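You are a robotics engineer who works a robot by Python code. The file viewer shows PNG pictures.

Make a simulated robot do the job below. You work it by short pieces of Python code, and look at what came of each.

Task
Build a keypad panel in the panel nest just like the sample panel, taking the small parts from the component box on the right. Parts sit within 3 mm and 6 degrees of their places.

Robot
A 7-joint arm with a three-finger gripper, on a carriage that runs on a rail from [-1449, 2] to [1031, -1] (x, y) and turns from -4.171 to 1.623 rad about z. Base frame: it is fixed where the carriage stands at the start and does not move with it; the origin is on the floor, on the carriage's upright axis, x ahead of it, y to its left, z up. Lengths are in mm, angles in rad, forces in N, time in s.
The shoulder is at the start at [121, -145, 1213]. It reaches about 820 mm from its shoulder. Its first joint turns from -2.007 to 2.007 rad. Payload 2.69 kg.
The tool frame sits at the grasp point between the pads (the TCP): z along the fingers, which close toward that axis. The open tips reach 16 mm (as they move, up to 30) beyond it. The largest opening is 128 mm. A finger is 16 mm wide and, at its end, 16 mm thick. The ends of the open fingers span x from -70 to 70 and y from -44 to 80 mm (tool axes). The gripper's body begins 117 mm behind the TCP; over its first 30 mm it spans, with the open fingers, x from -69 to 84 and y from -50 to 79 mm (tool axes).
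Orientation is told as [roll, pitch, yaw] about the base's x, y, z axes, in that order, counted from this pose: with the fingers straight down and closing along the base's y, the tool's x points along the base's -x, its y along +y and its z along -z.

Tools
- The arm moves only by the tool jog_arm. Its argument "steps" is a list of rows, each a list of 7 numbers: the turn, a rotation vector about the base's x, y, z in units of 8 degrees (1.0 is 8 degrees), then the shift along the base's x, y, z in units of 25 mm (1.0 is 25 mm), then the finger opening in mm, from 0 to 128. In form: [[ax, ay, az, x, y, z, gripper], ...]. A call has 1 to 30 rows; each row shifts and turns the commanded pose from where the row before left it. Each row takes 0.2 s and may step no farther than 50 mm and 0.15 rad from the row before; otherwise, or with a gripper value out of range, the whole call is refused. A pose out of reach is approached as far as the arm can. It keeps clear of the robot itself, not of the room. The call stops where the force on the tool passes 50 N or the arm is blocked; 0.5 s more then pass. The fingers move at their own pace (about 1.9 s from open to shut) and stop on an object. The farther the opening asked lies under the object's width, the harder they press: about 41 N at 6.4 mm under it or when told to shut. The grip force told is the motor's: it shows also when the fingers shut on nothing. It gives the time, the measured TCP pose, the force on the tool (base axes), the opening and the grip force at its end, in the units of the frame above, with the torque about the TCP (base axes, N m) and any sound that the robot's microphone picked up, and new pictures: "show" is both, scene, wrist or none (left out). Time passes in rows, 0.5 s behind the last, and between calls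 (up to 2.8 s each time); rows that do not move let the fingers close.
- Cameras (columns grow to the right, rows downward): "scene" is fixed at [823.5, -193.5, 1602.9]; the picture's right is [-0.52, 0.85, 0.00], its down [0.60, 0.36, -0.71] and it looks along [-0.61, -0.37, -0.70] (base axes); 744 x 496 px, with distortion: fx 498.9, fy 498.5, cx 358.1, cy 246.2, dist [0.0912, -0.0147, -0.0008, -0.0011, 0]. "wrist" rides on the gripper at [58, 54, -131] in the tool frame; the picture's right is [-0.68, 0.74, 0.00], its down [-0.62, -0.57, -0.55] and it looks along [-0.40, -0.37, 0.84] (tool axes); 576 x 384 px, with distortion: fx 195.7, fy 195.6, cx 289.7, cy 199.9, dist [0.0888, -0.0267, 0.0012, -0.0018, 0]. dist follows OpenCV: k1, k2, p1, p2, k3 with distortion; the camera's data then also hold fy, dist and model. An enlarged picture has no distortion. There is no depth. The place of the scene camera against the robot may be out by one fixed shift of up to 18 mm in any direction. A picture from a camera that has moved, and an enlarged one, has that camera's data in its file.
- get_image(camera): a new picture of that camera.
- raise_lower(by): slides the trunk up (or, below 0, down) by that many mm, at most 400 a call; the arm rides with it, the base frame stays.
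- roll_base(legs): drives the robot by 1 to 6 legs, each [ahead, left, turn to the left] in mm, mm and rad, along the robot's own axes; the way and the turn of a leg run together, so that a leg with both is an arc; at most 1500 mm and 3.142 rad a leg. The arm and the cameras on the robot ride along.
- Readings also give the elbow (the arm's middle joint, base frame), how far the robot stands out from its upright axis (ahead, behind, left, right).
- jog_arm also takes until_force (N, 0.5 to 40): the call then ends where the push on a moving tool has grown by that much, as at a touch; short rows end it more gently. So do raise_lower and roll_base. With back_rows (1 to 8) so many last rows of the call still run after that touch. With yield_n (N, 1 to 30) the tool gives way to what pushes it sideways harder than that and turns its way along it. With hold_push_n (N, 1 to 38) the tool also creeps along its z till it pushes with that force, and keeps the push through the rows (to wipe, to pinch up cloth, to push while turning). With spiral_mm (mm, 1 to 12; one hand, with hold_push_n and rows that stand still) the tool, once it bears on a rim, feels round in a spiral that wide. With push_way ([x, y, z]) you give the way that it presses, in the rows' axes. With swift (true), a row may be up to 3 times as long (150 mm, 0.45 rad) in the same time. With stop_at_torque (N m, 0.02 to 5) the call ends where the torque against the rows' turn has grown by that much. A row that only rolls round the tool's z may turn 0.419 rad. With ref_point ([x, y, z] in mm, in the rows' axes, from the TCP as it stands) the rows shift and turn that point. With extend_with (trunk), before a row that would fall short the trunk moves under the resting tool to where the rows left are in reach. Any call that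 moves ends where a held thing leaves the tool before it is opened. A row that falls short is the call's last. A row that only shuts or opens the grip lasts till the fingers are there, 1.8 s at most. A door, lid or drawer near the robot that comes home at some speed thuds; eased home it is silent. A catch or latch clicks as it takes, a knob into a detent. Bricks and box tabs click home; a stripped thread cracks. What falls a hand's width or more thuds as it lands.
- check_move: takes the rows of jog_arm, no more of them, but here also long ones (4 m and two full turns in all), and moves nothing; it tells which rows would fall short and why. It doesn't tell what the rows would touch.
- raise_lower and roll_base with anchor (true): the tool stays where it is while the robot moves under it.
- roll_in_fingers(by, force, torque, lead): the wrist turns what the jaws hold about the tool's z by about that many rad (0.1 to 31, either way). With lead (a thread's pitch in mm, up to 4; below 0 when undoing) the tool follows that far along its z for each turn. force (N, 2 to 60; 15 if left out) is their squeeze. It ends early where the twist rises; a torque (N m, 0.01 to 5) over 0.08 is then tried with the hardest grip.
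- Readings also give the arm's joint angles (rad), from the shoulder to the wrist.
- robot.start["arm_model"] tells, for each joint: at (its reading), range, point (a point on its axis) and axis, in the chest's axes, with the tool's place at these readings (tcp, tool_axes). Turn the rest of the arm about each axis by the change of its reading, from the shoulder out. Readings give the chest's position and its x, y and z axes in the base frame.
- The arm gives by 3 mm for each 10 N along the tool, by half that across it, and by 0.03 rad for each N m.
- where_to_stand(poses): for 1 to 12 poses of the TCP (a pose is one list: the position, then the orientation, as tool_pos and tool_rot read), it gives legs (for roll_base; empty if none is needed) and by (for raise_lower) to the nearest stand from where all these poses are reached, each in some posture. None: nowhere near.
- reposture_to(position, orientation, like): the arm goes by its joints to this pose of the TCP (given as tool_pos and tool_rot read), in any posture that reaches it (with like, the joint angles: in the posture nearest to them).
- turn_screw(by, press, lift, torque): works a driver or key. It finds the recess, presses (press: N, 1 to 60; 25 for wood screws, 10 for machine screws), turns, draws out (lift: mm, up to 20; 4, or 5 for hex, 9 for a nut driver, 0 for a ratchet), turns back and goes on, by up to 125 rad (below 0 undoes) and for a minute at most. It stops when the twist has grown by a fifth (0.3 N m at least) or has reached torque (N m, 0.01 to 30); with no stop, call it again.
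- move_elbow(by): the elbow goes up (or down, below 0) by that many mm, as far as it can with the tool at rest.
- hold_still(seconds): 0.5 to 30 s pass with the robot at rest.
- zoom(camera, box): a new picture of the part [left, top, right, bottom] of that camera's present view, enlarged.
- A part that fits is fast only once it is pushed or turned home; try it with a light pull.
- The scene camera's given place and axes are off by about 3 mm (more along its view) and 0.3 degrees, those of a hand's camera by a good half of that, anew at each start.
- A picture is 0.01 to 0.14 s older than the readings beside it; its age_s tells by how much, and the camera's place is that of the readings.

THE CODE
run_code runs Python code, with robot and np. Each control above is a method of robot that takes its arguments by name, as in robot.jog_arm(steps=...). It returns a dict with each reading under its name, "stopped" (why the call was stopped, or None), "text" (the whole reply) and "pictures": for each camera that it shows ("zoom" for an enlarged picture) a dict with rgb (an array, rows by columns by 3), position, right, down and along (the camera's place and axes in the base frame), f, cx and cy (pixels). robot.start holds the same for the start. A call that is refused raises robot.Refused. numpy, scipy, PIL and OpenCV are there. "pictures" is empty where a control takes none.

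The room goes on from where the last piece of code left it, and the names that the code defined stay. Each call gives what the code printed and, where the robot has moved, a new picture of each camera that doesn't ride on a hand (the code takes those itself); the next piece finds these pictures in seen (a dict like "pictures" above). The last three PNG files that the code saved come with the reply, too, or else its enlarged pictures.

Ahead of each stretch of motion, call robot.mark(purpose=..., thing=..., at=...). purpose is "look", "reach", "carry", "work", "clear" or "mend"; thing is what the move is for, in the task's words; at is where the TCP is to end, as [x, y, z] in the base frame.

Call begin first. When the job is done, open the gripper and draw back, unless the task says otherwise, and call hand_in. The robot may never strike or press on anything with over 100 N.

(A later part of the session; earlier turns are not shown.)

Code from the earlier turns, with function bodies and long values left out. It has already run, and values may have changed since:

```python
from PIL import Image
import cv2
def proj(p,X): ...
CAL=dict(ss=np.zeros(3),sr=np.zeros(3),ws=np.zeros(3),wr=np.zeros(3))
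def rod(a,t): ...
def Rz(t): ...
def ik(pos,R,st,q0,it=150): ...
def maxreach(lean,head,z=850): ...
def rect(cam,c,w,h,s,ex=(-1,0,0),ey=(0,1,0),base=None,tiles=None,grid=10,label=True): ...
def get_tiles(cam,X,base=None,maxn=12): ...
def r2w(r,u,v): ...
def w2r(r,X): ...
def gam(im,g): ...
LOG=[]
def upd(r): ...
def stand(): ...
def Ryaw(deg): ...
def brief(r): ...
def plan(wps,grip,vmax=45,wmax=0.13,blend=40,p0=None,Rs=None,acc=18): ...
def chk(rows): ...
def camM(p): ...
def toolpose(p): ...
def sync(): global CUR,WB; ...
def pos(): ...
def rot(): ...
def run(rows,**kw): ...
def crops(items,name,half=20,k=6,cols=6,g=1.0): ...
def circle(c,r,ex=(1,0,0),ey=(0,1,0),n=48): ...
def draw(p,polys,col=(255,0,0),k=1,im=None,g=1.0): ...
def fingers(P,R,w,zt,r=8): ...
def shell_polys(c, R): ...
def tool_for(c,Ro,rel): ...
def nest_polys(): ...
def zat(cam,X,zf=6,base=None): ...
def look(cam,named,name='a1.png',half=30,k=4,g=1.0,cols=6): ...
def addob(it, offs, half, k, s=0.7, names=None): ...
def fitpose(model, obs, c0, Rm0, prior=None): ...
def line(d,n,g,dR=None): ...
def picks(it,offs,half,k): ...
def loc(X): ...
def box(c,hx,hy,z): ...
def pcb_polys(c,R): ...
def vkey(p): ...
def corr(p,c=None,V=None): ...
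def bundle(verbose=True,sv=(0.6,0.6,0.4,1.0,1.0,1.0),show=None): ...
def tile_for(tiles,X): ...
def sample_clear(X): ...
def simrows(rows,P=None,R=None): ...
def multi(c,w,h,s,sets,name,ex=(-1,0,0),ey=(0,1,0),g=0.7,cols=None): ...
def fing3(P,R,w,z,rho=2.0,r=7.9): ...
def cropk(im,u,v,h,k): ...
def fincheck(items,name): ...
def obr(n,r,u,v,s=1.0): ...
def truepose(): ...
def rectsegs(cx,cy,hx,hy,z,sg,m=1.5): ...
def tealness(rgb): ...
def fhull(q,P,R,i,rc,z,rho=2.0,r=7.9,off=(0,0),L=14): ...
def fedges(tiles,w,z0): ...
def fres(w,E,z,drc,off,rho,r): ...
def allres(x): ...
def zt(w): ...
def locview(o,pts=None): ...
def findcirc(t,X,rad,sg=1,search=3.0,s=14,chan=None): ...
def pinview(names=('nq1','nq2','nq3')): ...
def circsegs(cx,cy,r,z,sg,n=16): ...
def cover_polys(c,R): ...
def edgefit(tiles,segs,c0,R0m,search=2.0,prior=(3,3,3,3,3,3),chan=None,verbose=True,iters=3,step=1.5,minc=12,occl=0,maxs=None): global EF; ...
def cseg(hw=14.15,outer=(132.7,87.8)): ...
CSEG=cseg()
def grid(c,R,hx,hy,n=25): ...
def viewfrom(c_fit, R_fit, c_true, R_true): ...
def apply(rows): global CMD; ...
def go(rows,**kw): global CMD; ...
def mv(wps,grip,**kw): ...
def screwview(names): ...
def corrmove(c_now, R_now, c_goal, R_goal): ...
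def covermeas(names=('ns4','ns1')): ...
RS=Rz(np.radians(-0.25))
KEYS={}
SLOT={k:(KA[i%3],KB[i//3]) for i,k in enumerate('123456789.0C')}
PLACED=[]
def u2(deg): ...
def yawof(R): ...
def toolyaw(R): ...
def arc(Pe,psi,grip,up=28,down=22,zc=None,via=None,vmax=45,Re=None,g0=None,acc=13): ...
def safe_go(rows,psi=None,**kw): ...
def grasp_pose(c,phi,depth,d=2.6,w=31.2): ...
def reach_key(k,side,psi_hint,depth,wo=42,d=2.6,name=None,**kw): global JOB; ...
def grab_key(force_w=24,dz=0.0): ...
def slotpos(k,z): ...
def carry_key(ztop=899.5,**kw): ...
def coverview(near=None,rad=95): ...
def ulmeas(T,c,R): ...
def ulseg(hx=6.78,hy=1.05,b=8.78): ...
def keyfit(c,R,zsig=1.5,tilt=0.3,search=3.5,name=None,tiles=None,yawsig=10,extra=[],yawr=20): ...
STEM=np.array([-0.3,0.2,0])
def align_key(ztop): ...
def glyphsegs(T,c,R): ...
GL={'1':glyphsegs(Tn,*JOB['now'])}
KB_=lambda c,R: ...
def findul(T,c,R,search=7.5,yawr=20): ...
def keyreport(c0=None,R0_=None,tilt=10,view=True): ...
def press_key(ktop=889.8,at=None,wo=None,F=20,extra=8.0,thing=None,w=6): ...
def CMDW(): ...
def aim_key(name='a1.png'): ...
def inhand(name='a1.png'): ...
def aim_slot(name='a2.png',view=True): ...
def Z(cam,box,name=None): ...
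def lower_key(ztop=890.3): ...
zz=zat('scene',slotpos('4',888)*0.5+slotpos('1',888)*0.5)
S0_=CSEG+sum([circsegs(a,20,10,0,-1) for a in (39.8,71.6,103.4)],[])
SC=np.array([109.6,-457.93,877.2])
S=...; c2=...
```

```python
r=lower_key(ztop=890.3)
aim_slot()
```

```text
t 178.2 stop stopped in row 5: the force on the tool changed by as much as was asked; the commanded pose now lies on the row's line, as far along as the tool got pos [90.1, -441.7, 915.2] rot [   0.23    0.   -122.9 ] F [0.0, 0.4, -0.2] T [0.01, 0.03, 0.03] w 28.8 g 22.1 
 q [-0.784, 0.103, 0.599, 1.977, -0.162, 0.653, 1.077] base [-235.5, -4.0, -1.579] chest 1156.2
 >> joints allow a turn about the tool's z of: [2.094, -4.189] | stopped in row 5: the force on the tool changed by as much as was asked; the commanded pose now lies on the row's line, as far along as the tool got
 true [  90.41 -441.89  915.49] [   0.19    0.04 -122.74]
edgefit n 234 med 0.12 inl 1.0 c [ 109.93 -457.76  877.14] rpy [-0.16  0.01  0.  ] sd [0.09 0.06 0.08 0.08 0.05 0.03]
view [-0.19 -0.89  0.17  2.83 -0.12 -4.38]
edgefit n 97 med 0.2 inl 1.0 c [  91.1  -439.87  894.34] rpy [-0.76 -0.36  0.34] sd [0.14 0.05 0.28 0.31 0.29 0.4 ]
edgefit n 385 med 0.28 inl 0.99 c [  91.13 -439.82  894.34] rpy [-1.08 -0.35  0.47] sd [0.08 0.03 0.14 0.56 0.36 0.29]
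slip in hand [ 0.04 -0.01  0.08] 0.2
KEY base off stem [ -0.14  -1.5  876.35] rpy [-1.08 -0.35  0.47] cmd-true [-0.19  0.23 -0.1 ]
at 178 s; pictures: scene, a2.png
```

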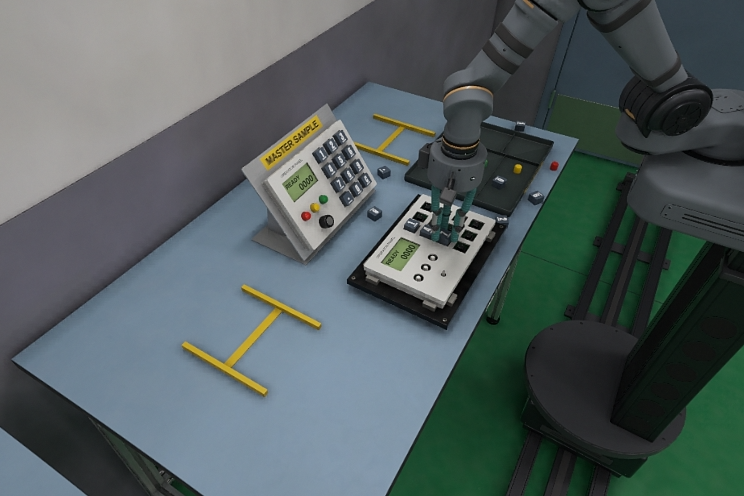

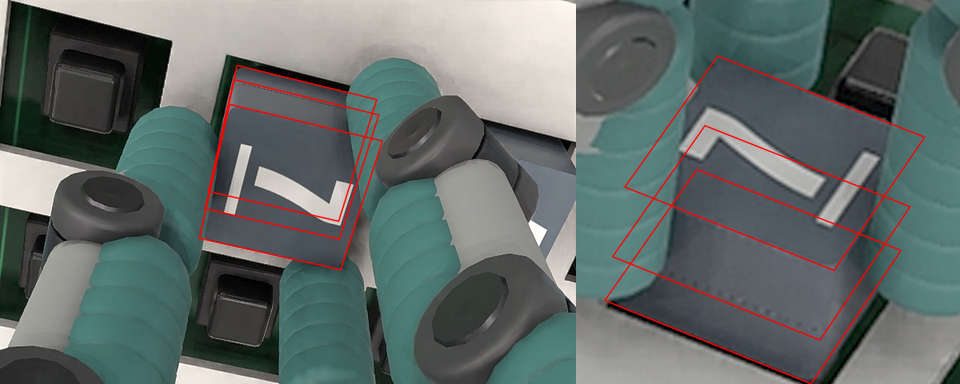

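```python
r=lower_key(ztop=890.3)
aim_slot()
```

```text
t 179.7 stop stopped in row 4: the force on the tool changed by as much as was asked; the commanded pose now lies on the row's line, as far along as the tool got pos [90.9, -438.5, 915.5] rot [   0.23    0.   -122.9 ] F [-0.4, -0.1, 0.0] T [0.04, 0.02, -0.03] w 28.8 g 21.9 
 q [-0.785, 0.103, 0.595, 1.984, -0.161, 0.649, 1.08] base [-235.5, -4.0, -1.579] chest 1156.2
 >> joints allow a turn about the tool's z of: [2.094, -4.189] | stopped in row 4: the force on the tool changed by as much as was asked; the commanded pose now lies on the row's line, as far along as the tool got
 true [  89.65 -439.43  915.67] [   0.14    0.11 -122.85]
edgefit n 236 med 0.14 inl 1.0 c [ 109.11 -457.1   877.37] rpy [-0.03 -0.01 -0.14] sd [0.09 0.05 0.08 0.08 0.05 0.04]
view [ 0.58 -1.03 -0.16  0.52  0.1  -1.94]
edgefit n 100 med 0.21 inl 0.94 c [  91.14 -438.02  894.24] rpy [-1.04 -0.26  0.58] sd [0.14 0.05 0.26 0.32 0.27 0.43]
edgefit n 385 med 0.25 inl 0.99 c [  91.18 -437.99  894.3 ] rpy [-0.83 -0.41  0.36] sd [0.08 0.03 0.14 0.55 0.36 0.28]
slip in hand [0.03 0.   0.05] -0.1
KEY base off stem [ -0.07   0.4  876.3 ] rpy [-0.83 -0.41  0.36] cmd-true [-0.2   1.23  0.23]
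at 180 s; pictures: scene, a2.png
```

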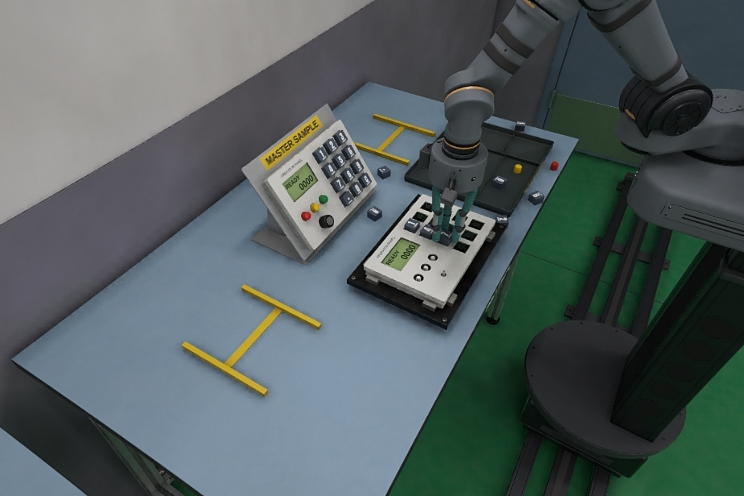

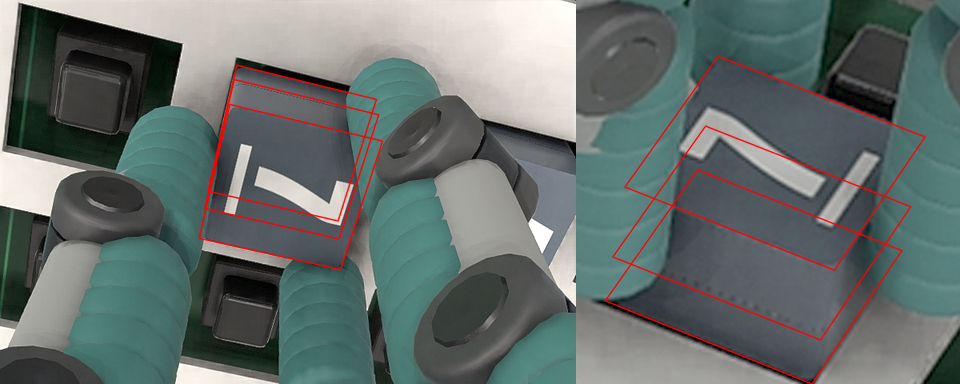

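```python
c,R=JOB['now']
W_=[SC+box(SLOT['7'],14.15,14.15,0)@RS.T]
t1=zat('wrist',slotpos('7',879)+[13,0,0],10)
t2=zat('scene',slotpos('7',880))
a=draw(t1,W_,k=2,g=0.6); Image.fromarray(a).save('a1.png')
u,v=proj(corr(t2),slotpos('7',880))[0]; b=cropk(draw(t2,W_,k=6,g=0.6),u,v,70,6); Image.fromarray(b).save('a2.png')
for l in LOG[-3:]: print(l if not isinstance(l,dict) else {k:v for k,v in l.items() if k!='pictures' and k!='text'})
```

```text
{'stopped': None, 'clock': 176.5, 'tool_pos': [92.9, -439.9, 919.0], 'tool_rot': [0.004, 0.0, -2.147], 'force': [-0.8, -0.2, -0.5], 'ft_torque': [-0.02, 0.01, 0.01], 'width': 28.8, 'grasp_force': 22.1, 'joint angles': [-0.785, 0.099, 0.59, 1.967, -0.168, 0.677, 1.077], 'elbow': [-6.9, -316.2, 1376.0], "joints allow a turn about the tool's z of": [2.094, -4.189], 'trunk travel left (down, up)': [-773.0, 217.0], 'robot x, y, heading': [-235.5, -4.0, -1.579], 'stands out': [511.0, 219.0, 1478.0, 1423.0], 'chest position': [-236.0, 0.9, 1156.3], 'chest axes': [[-0.006, -1.0, 0.0001], [1.0, -0.006, 0.0001], [-0.0001, 0.0001, 1.0]]}
{'stopped': "stopped in row 5: the force on the tool changed by as much as was asked; the commanded pose now lies on the row's line, as far along as the tool got", 'clock': 178.2, 'tool_pos': [90.1, -441.7, 915.2], 'tool_rot': [0.004, 0.0, -2.145], 'force': [0.0, 0.4, -0.2], 'ft_torque': [0.01, 0.03, 0.03], 'width': 28.8, 'grasp_force': 22.1, 'joint angles': [-0.784, 0.103, 0.599, 1.977, -0.162, 0.653, 1.077], 'elbow': [-6.1, -321.2, 1372.9], "joints allow a turn about the tool's z of": [2.094, -4.189], 'trunk travel left (down, up)': [-773.0, 217.0], 'robot x, y, heading': [-235.5, -4.0, -1.579], 'stands out': [511.0, 219.0, 1478.0, 1423.0], 'chest position': [-236.0, 0.8, 1156.2], 'chest axes': [[-0.006, -1.0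, 0.0001], [1.0, -0.006, 0.0001], [-0.0001, 0.0001, 1.0]], 'stopped in row 5': "the force on the tool changed by as much as was asked; the commanded pose now lies on the row's line, as far along as the tool got"}
{'stopped': "stopped in row 4: the force on the tool changed by as much as was asked; the commanded pose now lies on the row's line, as far along as the tool got", 'clock': 179.7, 'tool_pos': [90.9, -438.5, 915.5], 'tool_rot': [0.004, 0.0, -2.145], 'force': [-0.4, -0.1, 0.0], 'ft_torque': [0.04, 0.02, -0.03], 'width': 28.8, 'grasp_force': 21.9, 'joint angles': [-0.785, 0.103, 0.595, 1.984, -0.161, 0.649, 1.08], 'elbow': [-7.2, -320.1, 1374.4], "joints allow a turn about the tool's z of": [2.094, -4.189], 'trunk travel left (down, up)': [-773.0, 217.0], 'robot x, y, heading': [-235.5, -4.0, -1.579], 'stands out': [509.0, 218.0, 1478.0, 1423.0], 'chest position': [-236.0, 0.8, 1156.2], 'chest axes': [[-0.006, -1.0, 0.0], [1.0, -0.006, 0.0], [0.0, 0.0, 1.0]], 'stopped in row 4': "the force on the tool changed by as much as was asked; the commanded pose now lies on the row's line, as far along as the tool got"}
at 180 s; pictures: a1.png, a2.png
```

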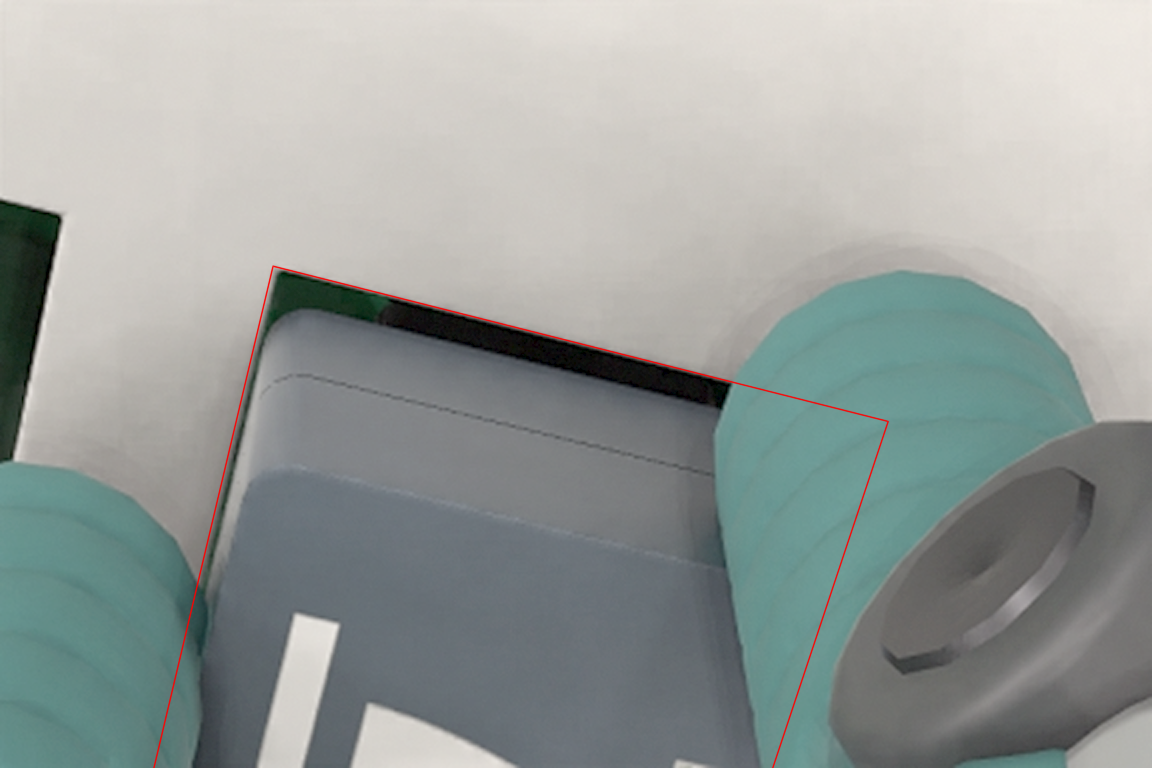

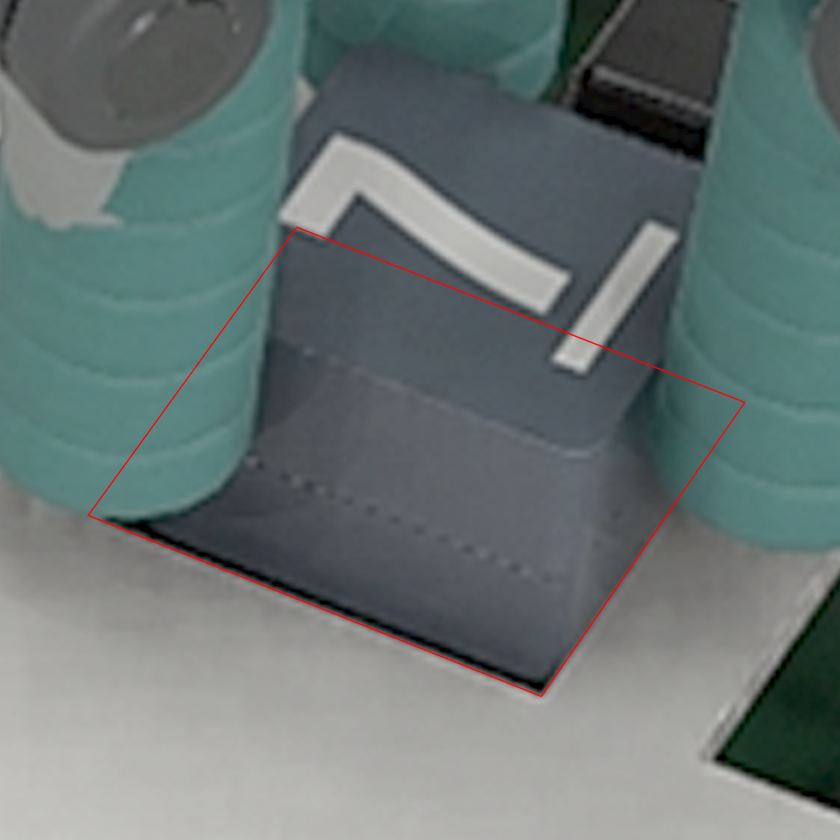

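```python
tw=[zat('wrist',slotpos(k,876),10) for k in '.8']
ts=zat('scene',slotpos('6',876))
ims=[]
for t,k in zip(tw,'.8'):
    r_=rect(None,slotpos(k,877.2),36,36,16,ex=RS[:,0],ey=-RS[:,1],tiles=[t]); ims.append(np.clip((r_['rgb']/255.)**0.55*255,0,255).astype(np.uint8)); print(corr(t)['position']-slotpos(k,877.2))
for k in '36':
    r_=rect(None,slotpos(k,877.2),36,36,16,ex=RS[:,0],ey=-RS[:,1],tiles=[ts]); ims.append(np.clip((r_['rgb']/255.)**0.55*255,0,255).astype(np.uint8)); print(corr(ts)['position']-slotpos(k,877.2))
o=np.vstack([np.hstack(ims[:2]),np.hstack(ims[2:])]).copy()
for i in range(2):
  for j in range(2):
    for m in range(-15,16,5):
        cv2.line(o,(i*576+288+16*m,j*576+283),(i*576+288+16*m,j*576+293),(255,0,0),1); cv2.line(o,(i*576+283,j*576+288+16*m),(i*576+293,j*576+288+16*m),(255,0,0),1)
Image.fromarray(o).save('a1.png')
```

```text
[ 73.58 -18.72 167.24]
[113.75  19.1  167.24]
[814.05 313.48 723.39]
[813.88 275.48 723.39]
at 180 s; pictures: a1.png
```

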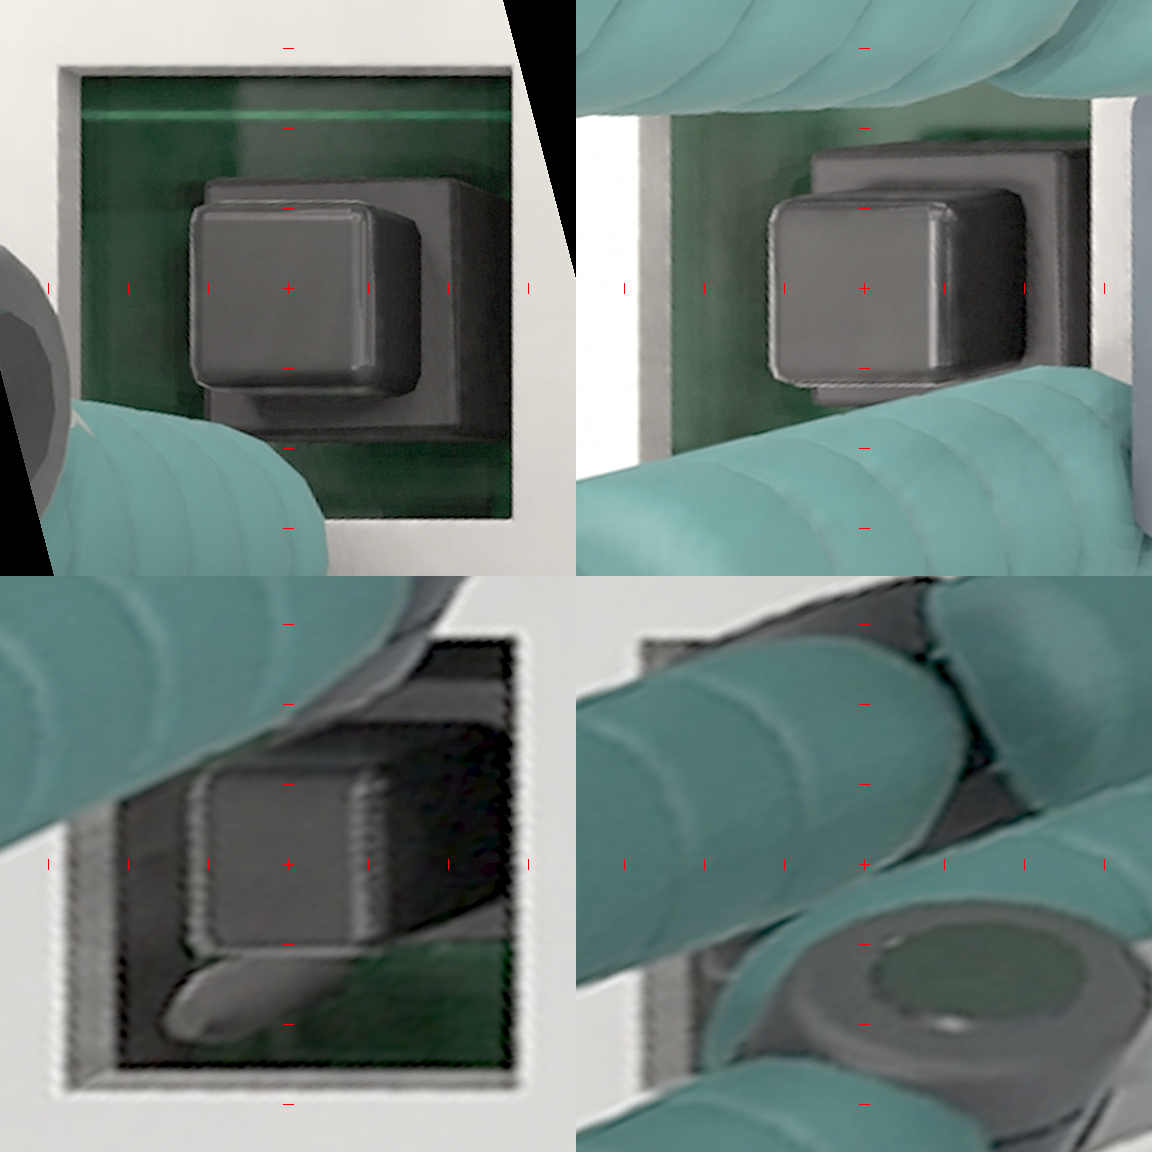

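```python
STEM=np.array([-0.15,-0.05,0])
JOB['off']=np.array([-0.4,0.7,877.4])
r=lower_key(ztop=890.3)
aim_slot()
```

```text
t 181.1 stop stopped in row 4: the force on the tool changed by as much as was asked; the commanded pose now lies on the row's line, as far along as the tool got pos [90.7, -439.7, 915.3] rot [   0.23    0.   -122.9 ] F [-0.5, 0.0, -0.6] T [-0.01, -0.01, 0.02] w 28.8 g 21.9 
 q [-0.785, 0.103, 0.599, 1.983, -0.161, 0.646, 1.08] base [-235.5, -4.0, -1.579] chest 1156.2
 >> joints allow a turn about the tool's z of: [2.094, -4.189] | stopped in row 4: the force on the tool changed by as much as was asked; the commanded pose now lies on the row's line, as far along as the tool got
 true [  91.15 -439.29  913.86] [   0.16    0.1  -122.93]
edgefit n 237 med 0.14 inl 1.0 c [ 110.82 -456.65  876.36] rpy [-0.08  0.   -0.2 ] sd [0.09 0.05 0.08 0.08 0.05 0.04]
view [-1.19 -1.57  0.9   1.47 -0.08 -0.94]
edgefit n 99 med 0.19 inl 1.0 c [  90.92 -438.38  893.48] rpy [-0.66 -0.34  0.32] sd [0.14 0.05 0.26 0.39 0.28 0.39]
edgefit n 385 med 0.26 inl 0.99 c [  90.92 -438.35  893.45] rpy [-0.78 -0.38  0.36] sd [0.08 0.03 0.14 0.54 0.36 0.28]
slip in hand [-0.04 -0.01 -0.08] 0.0
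KEY base off stem [ -0.49   0.31 875.45] rpy [-0.78 -0.38  0.36] cmd-true [0.68 1.05 0.01]
at 181 s; pictures: scene, a2.png
```

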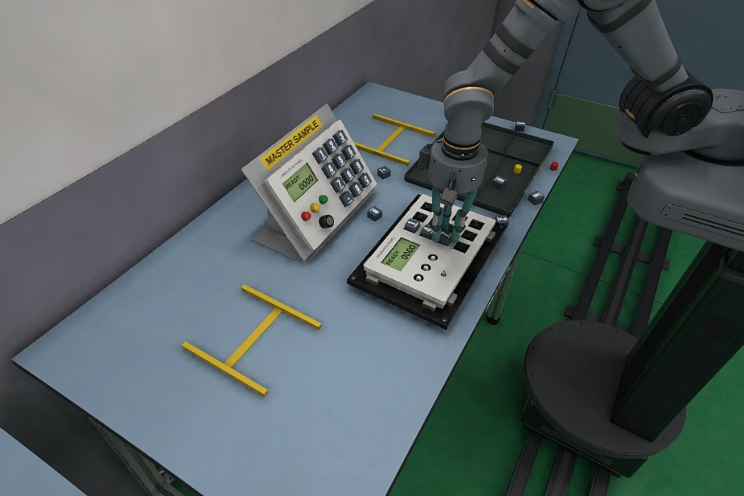

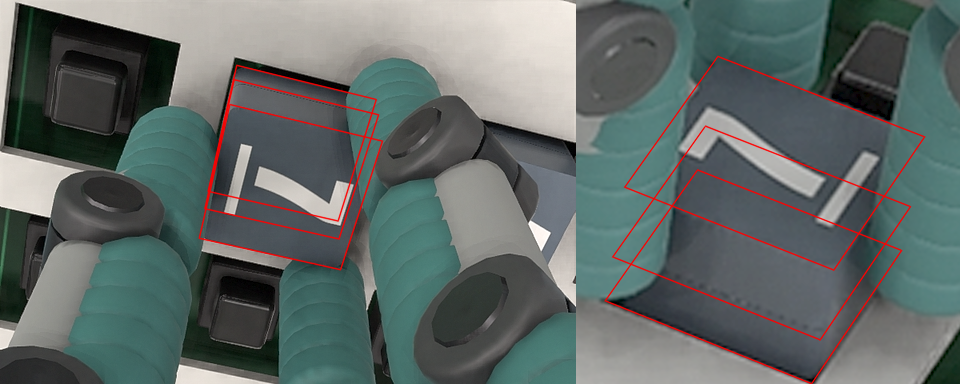

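```python
robot.mark(purpose='clear',thing='key 7',at=[90.7,-439.7,915.0])
r=go([[0]*6+[37]]); LASTW=[37]
keyreport(c0=slotpos('7',891))
```

```text
t 181.7 stop None pos [90.8, -439.8, 915.2] rot [   0.23    0.   -122.9 ] F [-0.5, 0.4, 0.6] T [-0.03, -0.02, 0.01] w 37.2 g 0.1 
 q [-0.785, 0.101, 0.599, 1.983, -0.161, 0.648, 1.08] base [-235.5, -4.0, -1.579] chest 1156.2
 >> mean force: [-0.09, 0.16, -0.22] | joints allow a turn about the tool's z of: [2.094, -4.189]
 true [  91.2  -439.43  913.78] [   0.13    0.1  -122.94]
edgefit n 248 med 0.14 inl 1.0 c [ 110.79 -456.55  876.66] rpy [-0.07 -0.01 -0.17] sd [0.09 0.05 0.08 0.08 0.05 0.03]
view [-1.12 -1.68  0.58  1.3   0.13 -1.39]
tri [  90.75 -429.88  889.48] [0.06, 0.06]
edgefit n 545 med 0.25 inl 0.96 c [  91.25 -438.65  889.51] rpy [-0.37 -0.06  2.61] sd [0.07 0.03 0.12 0.47 0.33 0.25]
top off slot [ -0.44   0.2  889.51] bottom [ -0.41   0.09 871.51] tool [ -1.64  -1.98 914.35]
at 182 s; pictures: scene, a1.png
```

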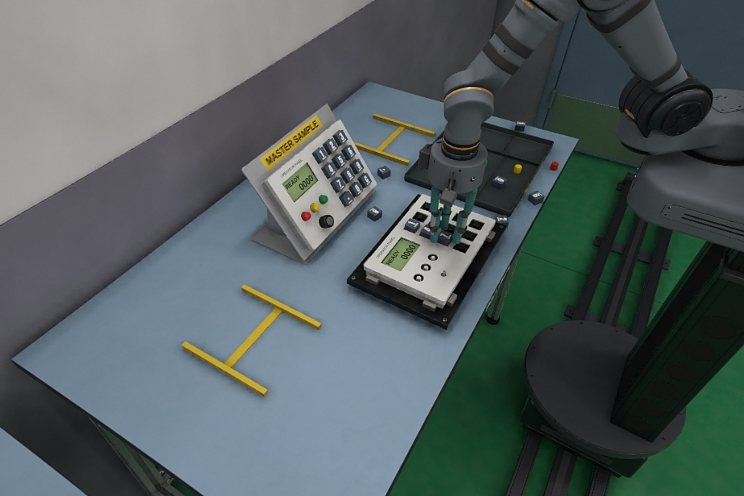

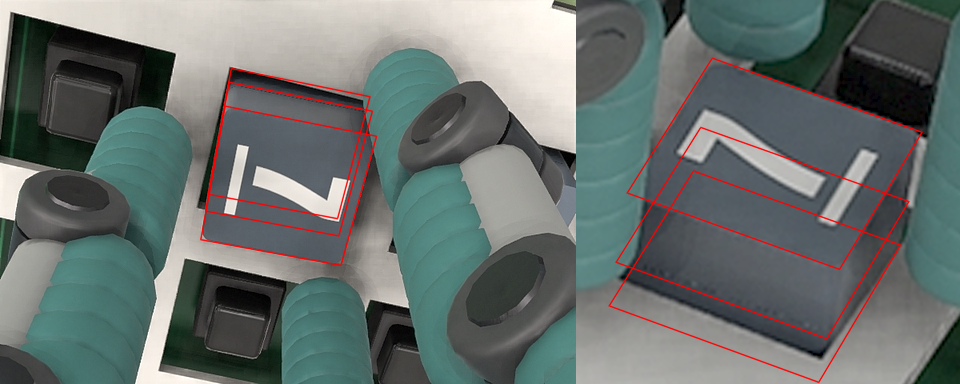

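```python
r=press_key(ktop=889.6)
```

```text
t 184.5 stop None pos [92.7, -437.5, 915.4] rot [   0.52   -0.06 -122.9 ] F [-0.3, 1.5, 20.7] T [0.04, 0.05, 0.0] w 6.1 g 0.1 
 q [-0.791, 0.101, 0.6, 1.984, -0.161, 0.637, 1.089] base [-235.5, -4.0, -1.579] chest 1156.0
 >> joints allow a turn about the tool's z of: [2.094, -4.189] | heard: snap
 true [  91.28 -436.6   916.08] [   0.5    -0.03 -122.82]
at 185 s; pictures: scene
```

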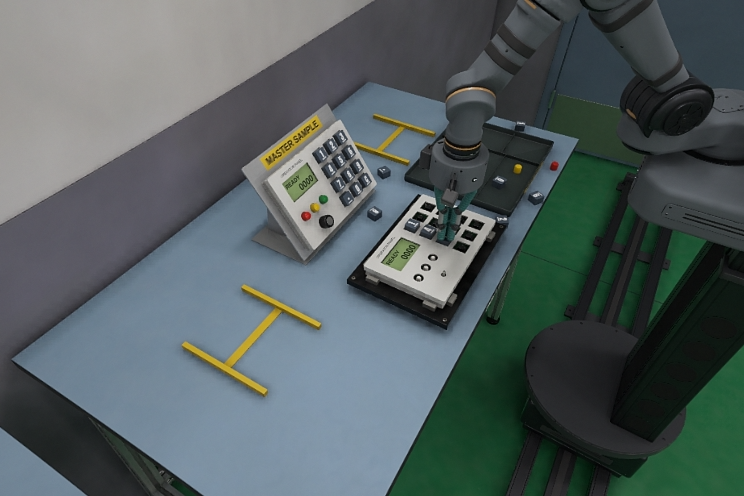

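```python
PLACED.append('7')
reach_key('.',90,-115.3,7.5,up=34)
```

```text
t 187.3 stop None pos [-109.7, -693.4, 877.8] rot [   0.11    0.11 -115.62] F [-0.3, -0.2, -0.3] T [-0.03, -0.04, 0.02] w 42.2 g 0.0 
 q [-0.267, 0.086, 1.119, 1.005, -0.328, 1.201, 0.291] base [-235.5, -4.0, -1.579] chest 1155.4
 >> joints allow a turn about the tool's z of: [2.967, -3.316]
 true [-110.46 -692.63  878.76] [  -0.1     0.24 -115.49]
edgefit n 151 med 0.3 inl 0.99 c [-108.01 -691.76  839.31] rpy [   0.06    0.03 -115.13] sd [0.15 0.07 0.36 0.25 0.3  0.22]
key [-0.85  0.71  0.61] yaw 0.2 delta [  0.1    1.97 -17.79] glyph pts 87
at 187 s; pictures: scene, a1.png
```

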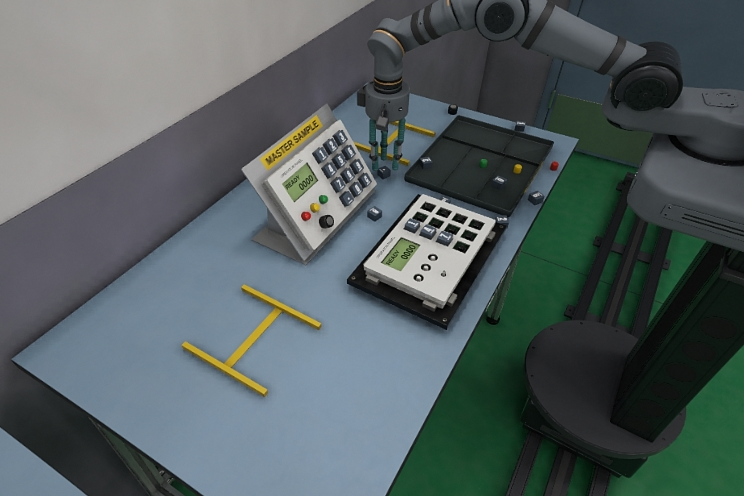

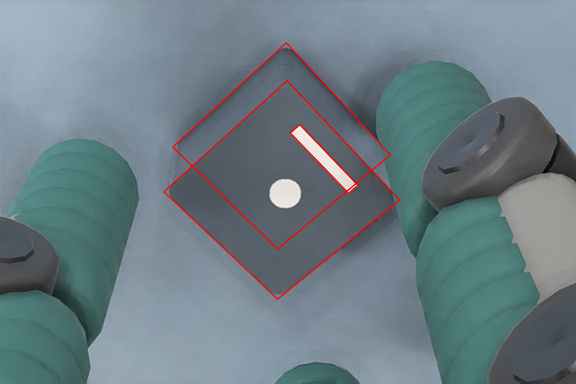

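```python
Image.fromarray(cv2.resize(WB['rgb'],None,fx=2,fy=2,interpolation=cv2.INTER_CUBIC)).save('a2.png')
TK3=[zat('wrist',KEYS['3'][0],5)]
Image.fromarray(TK3[0]['rgb']).save('a3.png')
JOB['gw']=24.5
grab_key(24.5)
```

```text
t 188.5 stop None pos [-109.7, -689.3, 861.2] rot [   0.06    0.11 -114.99] F [-0.3, -0.3, -0.4] T [0.0, 0.02, 0.0] w 42.2 g 0.0 
 q [-0.274, 0.091, 1.136, 1.04, -0.307, 1.134, 0.305] base [-235.5, -4.0, -1.579] chest 1155.4
 >> joints allow a turn about the tool's z of: [2.967, -3.316]
 true [-109.99 -690.18  860.78] [  -0.09    0.01 -114.97]
t 189.9 stop None pos [-110.0, -689.3, 860.7] rot [   0.06    0.11 -115.11] F [0.6, -1.0, -0.5] T [0.03, 0.03, -0.03] w 30.8 g 25.1 
 q [-0.274, 0.091, 1.136, 1.04, -0.307, 1.133, 0.305] base [-235.5, -4.0, -1.579] chest 1155.3
 >> mean force: [0.02, 0.07, 0.06] | joints allow a turn about the tool's z of: [2.967, -3.316]
 true [-110.29 -690.2   860.28] [  -0.08    0.   -114.98]
Traceback (most recent call last):
  File "code133", line 6, in <module>
    grab_key(24.5)
    ~~~~~~~~^^^^^^
  File "code88", line 7, in grab_key
    return inhand()
  File "code103", line 6, in inhand
    c2,R2=keyfit(c,Rz(np.radians(JOB['yaw'])),zsig=1.5,tilt=0.3,tiles=T)
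          ~~~~~~^^^^^^^^^^^^^^^^^^^^^^^^^^^^^^^^^^^^^^^^^^^^^^^^^^^^^^^^
  File "code93", line 17, in keyfit
    Image.fromarray(r_['rgb']).save(name or 'a1.png'); raise RuntimeError('underline not found')
                                                       ^^^^^^^^^^^^^^^^^^^^^^^^^^^^^^^^^^^^^^^^^
RuntimeError: underline not found
at 190 s; pictures: scene, a2.png, a3.png, a1.png
```

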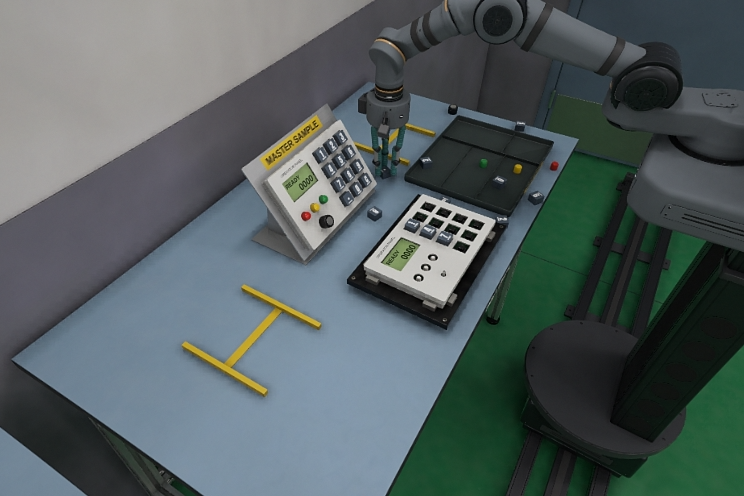

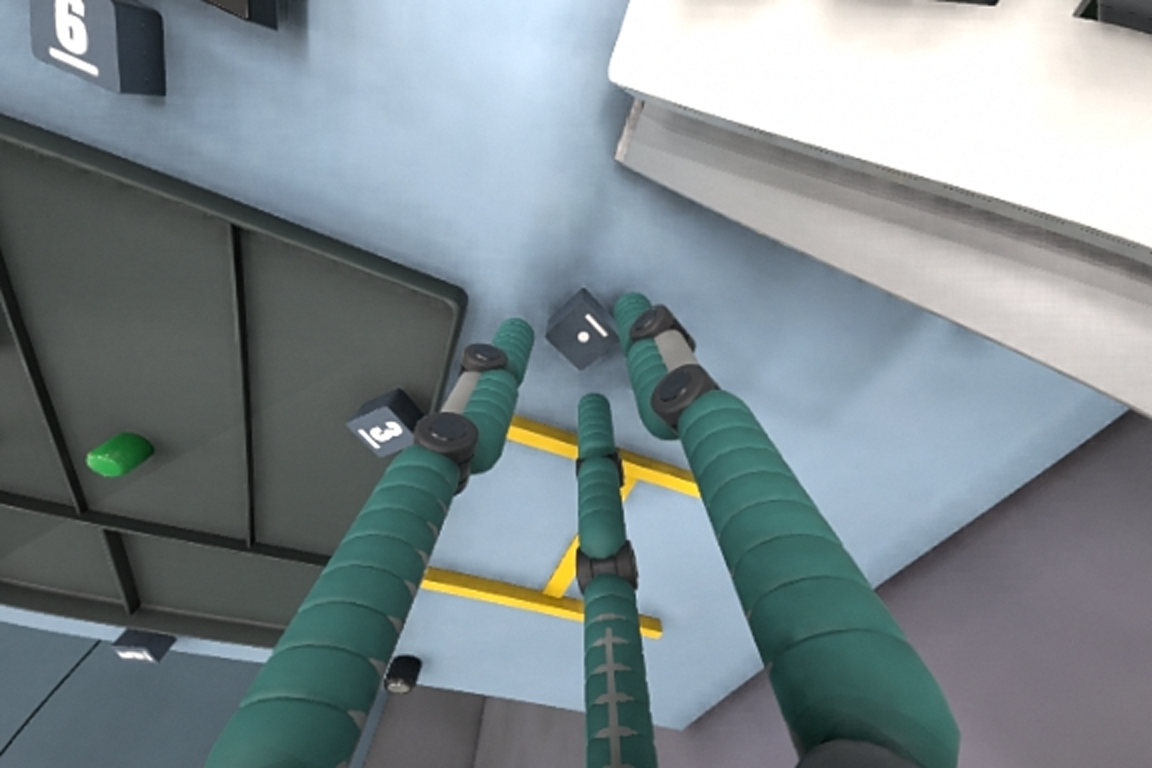

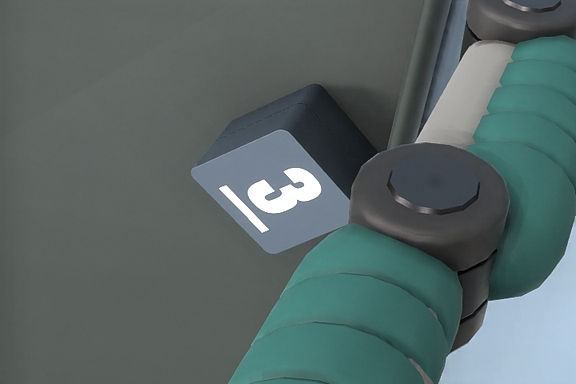

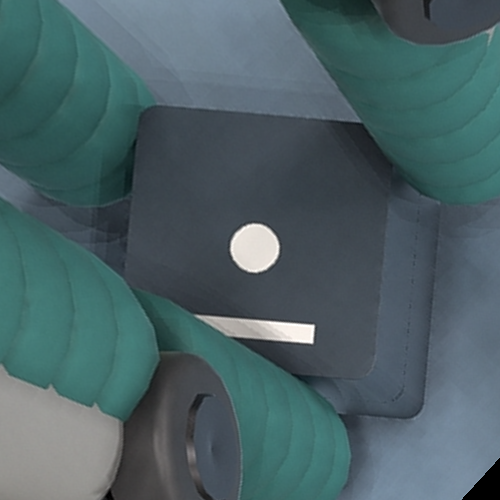

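```python
_keyfit0=keyfit
def keyfit(c,R,zsig=1.5,tilt=0.3,name=None,tiles=None,**kw):
    try: return _keyfit0(c,R,zsig=zsig,tilt=tilt,name=name,tiles=tiles,**kw)
    except RuntimeError:
        if JOB['k'] not in GL: raise
        print('underline hidden: glyph search')
        S=GL[JOB['k']]; M=np.array([(np.array(s[0])+np.array(s[1]))/2 for s in S]); N=np.array([s[2] for s in S],float); sg=np.array([s[3] for s in S])
        r_=rect(None,c,50,50,10,ex=R[:,0],ey=R[:,1],tiles=tiles); g=cv2.GaussianBlur(r_['rgb'].min(2).astype(np.float32),(0,0),1.5); best=(-1e9,)
        for a in np.arange(-14,14.1,1):
            Ra=R@Rz(np.radians(a)); ui=w2r(r_,c+(M-0.35*N)@Ra.T); uo=w2r(r_,c+(M+0.35*N)@Ra.T)
            for du in range(-40,41,2):
                for dv in range(-40,41,2):
                    s=np.clip(sg*(g[(ui[:,1]+dv+.5).astype(int),(ui[:,0]+du+.5).astype(int)]-g[(uo[:,1]+dv+.5).astype(int),(uo[:,0]+du+.5).astype(int)]),-60,60).mean()
                    if s>best[0]: best=(s,Ra,r2w(r_,*(w2r(r_,c)[0]+[du,dv])))
        return edgefit(tiles,S+rectsegs(0,0,12.87,12.87,0,0,m=2.5),best[2],best[1],search=0.7,prior=(4,4,zsig,tilt,tilt,10),step=0.7,minc=5,iters=2)
inhand()
```

```text
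underline hidden: glyph search
edgefit n 136 med 0.04 inl 1.0 c [-108.67 -690.54  838.03] rpy [   0.02    0.03 -120.13] sd [0.19 0.09 0.41 0.27 0.3  0.32]
edgefit n 127 med 0.05 inl 0.99 c [-108.66 -690.53  838.06] rpy [   0.17    0.07 -120.16] sd [0.31 0.14 0.67 0.51 0.79 0.34]
in hand: offset [  1.61   0.39 -22.23] depth 6.9 turn -5.0 w 30.8 F 25.1
at 190 s; pictures: a1.png
```

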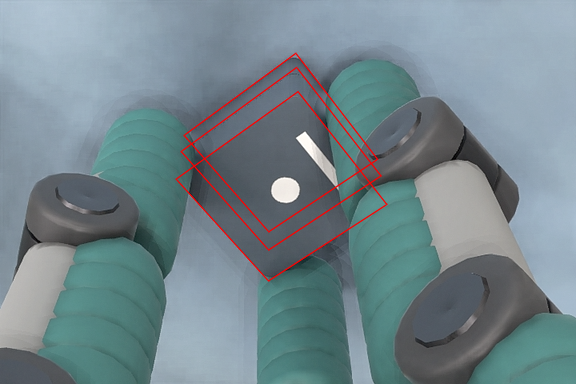

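```python
carry_key(ztop=899.5)
```

```text
t 194.2 stop None pos [91.3, -403.8, 921.3] rot [ 0.   -0.29  5.04] F [0.4, -0.2, -0.8] T [0.05, 0.01, 0.01] w 32.8 g 40.6 
 q [-0.443, -0.473, 0.548, 2.054, -0.152, 0.621, -0.913] base [-235.5, -4.0, -1.579] chest 1155.4
 >> joints allow a turn about the tool's z of: [4.189, -2.094]
 true [  90.44 -402.99  920.79] [ 0.06 -0.33  5.01]
edgefit n 247 med 0.15 inl 1.0 c [ 108.8  -457.34  876.78] rpy [ 0.14  0.   -0.11] sd [0.06 0.09 0.12 0.08 0.05 0.04]
view [ 1.05  0.04  0.16 -2.5  -0.05 -2.49]
underline hidden: glyph search
edgefit n 148 med 0.03 inl 0.97 c [  90.49 -400.52  898.78] rpy [ 0.23 -0.25 -2.08] sd [0.11 0.08 0.25 0.27 0.26 0.28]
edgefit n 256 med 0.12 inl 0.99 c [  90.44 -400.49  898.88] rpy [ 0.49 -0.29 -2.02] sd [0.04 0.03 0.08 0.44 0.37 0.28]
slip in hand [-0.53  1.36  0.03] -1.7
KEY base off stem [ -1.16   0.56 880.88] rpy [ 0.49 -0.29 -2.02] cmd-true [0.97 1.07 0.65]
at 194 s; pictures: scene, a1.png, a2.png
```

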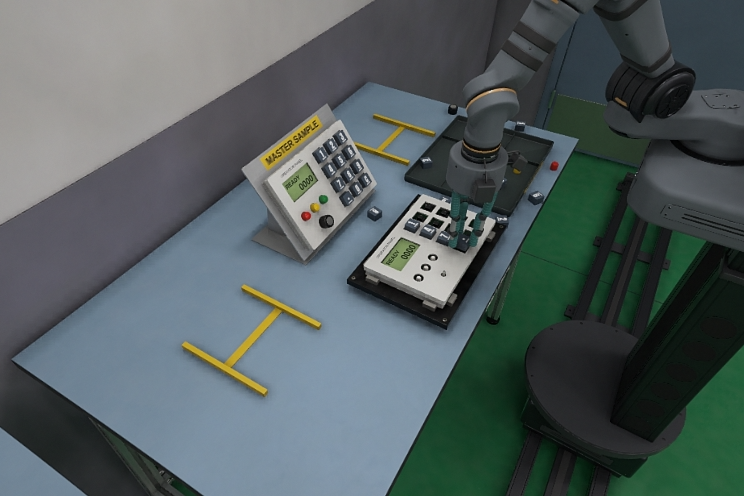

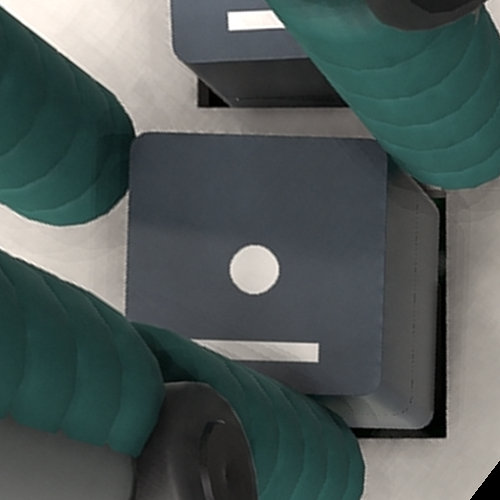

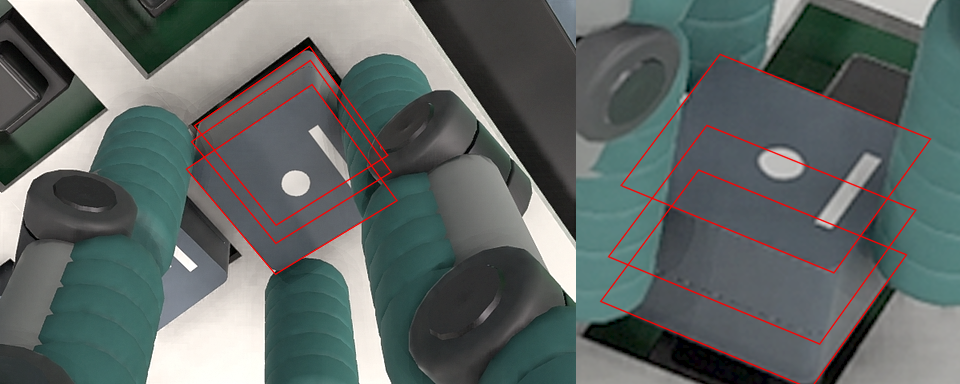

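```python
r=lower_key(ztop=892.5)
aim_slot()
```

```text
t 195.4 stop None pos [92.4, -405.0, 914.3] rot [-0.11 -0.17  6.59] F [-0.9, 0.8, -0.5] T [0.0, 0.02, -0.01] w 32.8 g 40.3 
 q [-0.445, -0.476, 0.565, 2.051, -0.155, 0.606, -0.923] base [-235.5, -4.0, -1.579] chest 1155.3
 >> joints allow a turn about the tool's z of: [4.189, -2.094]
 true [  91.59 -402.71  914.6 ] [-0.11 -0.09  6.65]
edgefit n 262 med 0.2 inl 1.0 c [ 108.79 -457.33  875.98] rpy [ 0.08  0.05 -0.11] sd [0.05 0.09 0.12 0.07 0.05 0.04]
view [ 0.92 -0.17  1.01 -1.42 -0.8  -2.39]
underline hidden: glyph search
edgefit n 132 med 0.07 inl 0.98 c [  91.42 -400.38  893.53] rpy [ 0.3  -0.07 -0.47] sd [0.11 0.07 0.25 0.28 0.28 0.32]
edgefit n 244 med 0.12 inl 0.99 c [  91.47 -400.4   893.41] rpy [ 0.   -0.17 -0.39] sd [0.05 0.03 0.08 0.47 0.42 0.31]
slip in hand [ 0.05 -0.04 -0.12] -0.0
KEY base off stem [ -0.18   0.5  875.41] rpy [ 0.   -0.17 -0.39] cmd-true [ 1.1   0.32 -0.39]
at 195 s; pictures: scene, a1.png, a2.png
```

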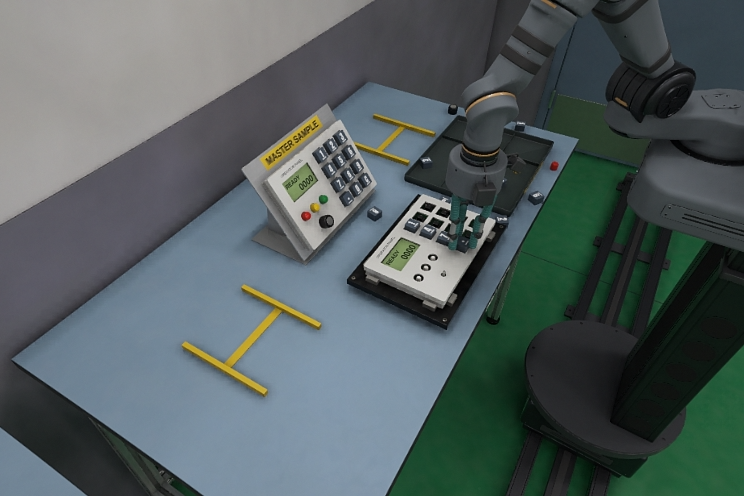

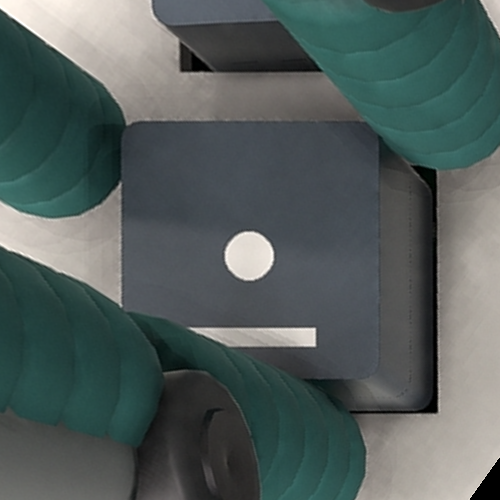

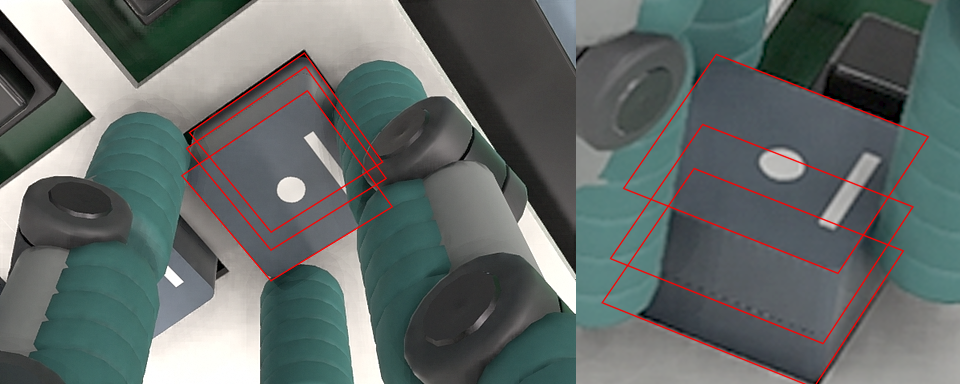

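```python
def seat_check(name='a2.png'):
    coverview(); k=JOB['k']; c=slotpos(k,889.7); Tw=[zat('wrist',c,5)]; zz=zat('scene',c)
    c2,R2=keyfit(c,RS,zsig=0.3,tilt=0.3,tiles=Tw)
    S=GL[k]+rectsegs(0,0,12.87,12.87,0,0,m=2.5)
    c2,R2=edgefit(Tw+[zz],S,c2,R2,search=0.9,prior=(3,3,2,3,3,10),iters=3,minc=5,step=0.8)
    a=draw(Tw[0],KB_(c2,R2),g=0.8); u,v=proj(corr(zz),c2-[0,0,5])[0]; b=cropk(draw(zz,KB_(c2,R2),k=3,g=0.6),u,v,64,3)[:384,:384]
    o=np.zeros((384,960,3),np.uint8); o[:,:576]=a; o[:b.shape[0],576:576+b.shape[1]]=b; Image.fromarray(o).save(name)
    d=c2-slotpos(k,0); print('key off slot',d,'yaw',round(yawof(R2),1)); return d
def release_press(w=38):
    global LASTW
    robot.mark(purpose='clear',thing='key '+JOB['k'],at=[float(v) for v in truepose()[0]])
    go([[0]*6+[w]]); LASTW=[w]
    d=seat_check()
    if np.abs(d[:2]).max()<1.0 and 888.8<d[2]<890.4 and EF['inl']>0.9:
        r=press_key(ktop=889.7)
        if 'snap' in r['text']: PLACED.append(JOB['k'])
    else: print('NOT PRESSED')
release_press(38.5)
```

```text
t 196.0 stop None pos [92.7, -402.3, 915.3] rot [-0.11 -0.17  6.59] F [-0.5, -0.5, -0.6] T [0.02, -0.02, -0.02] w 38.3 g 0.1 
 q [-0.445, -0.476, 0.567, 2.053, -0.155, 0.604, -0.923] base [-235.5, -4.0, -1.579] chest 1155.3
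 >> mean force: [0.04, -0.29, -0.38] | joints allow a turn about the tool's z of: [4.189, -2.094]
 true [  91.95 -403.49  914.47] [-0.11 -0.15  6.57]
edgefit n 274 med 0.19 inl 1.0 c [ 109.15 -457.99  876.98] rpy [ 0.05 -0.   -0.17] sd [0.05 0.09 0.11 0.07 0.05 0.04]
view [ 0.59  0.3   0.14 -0.79  0.02 -1.37]
edgefit n 133 med 0.18 inl 0.99 c [  91.25 -400.75  889.55] rpy [ 0.    0.14 -0.69] sd [0.13 0.08 0.3  0.27 0.32 0.26]
edgefit n 306 med 0.14 inl 0.99 c [  91.28 -400.75  889.49] rpy [-0.16  0.24 -0.67] sd [0.04 0.03 0.08 0.48 0.38 0.26]
key off slot [ -0.57   0.1  889.49] yaw -0.7
t 198.8 stop None pos [94.3, -400.0, 914.3] rot [-0.29 -0.17  6.47] F [-1.3, 0.6, 19.5] T [0.04, 0.11, -0.02] w 6.3 g 0.0 
 q [-0.447, -0.482, 0.565, 2.059, -0.152, 0.592, -0.911] base [-235.5, -4.0, -1.579] chest 1157.2
 >> joints allow a turn about the tool's z of: [4.189, -2.094] | heard: snap
 true [  92.7  -400.24  914.86] [-0.36 -0.3   6.37]
at 199 s; pictures: scene, a2.png
```

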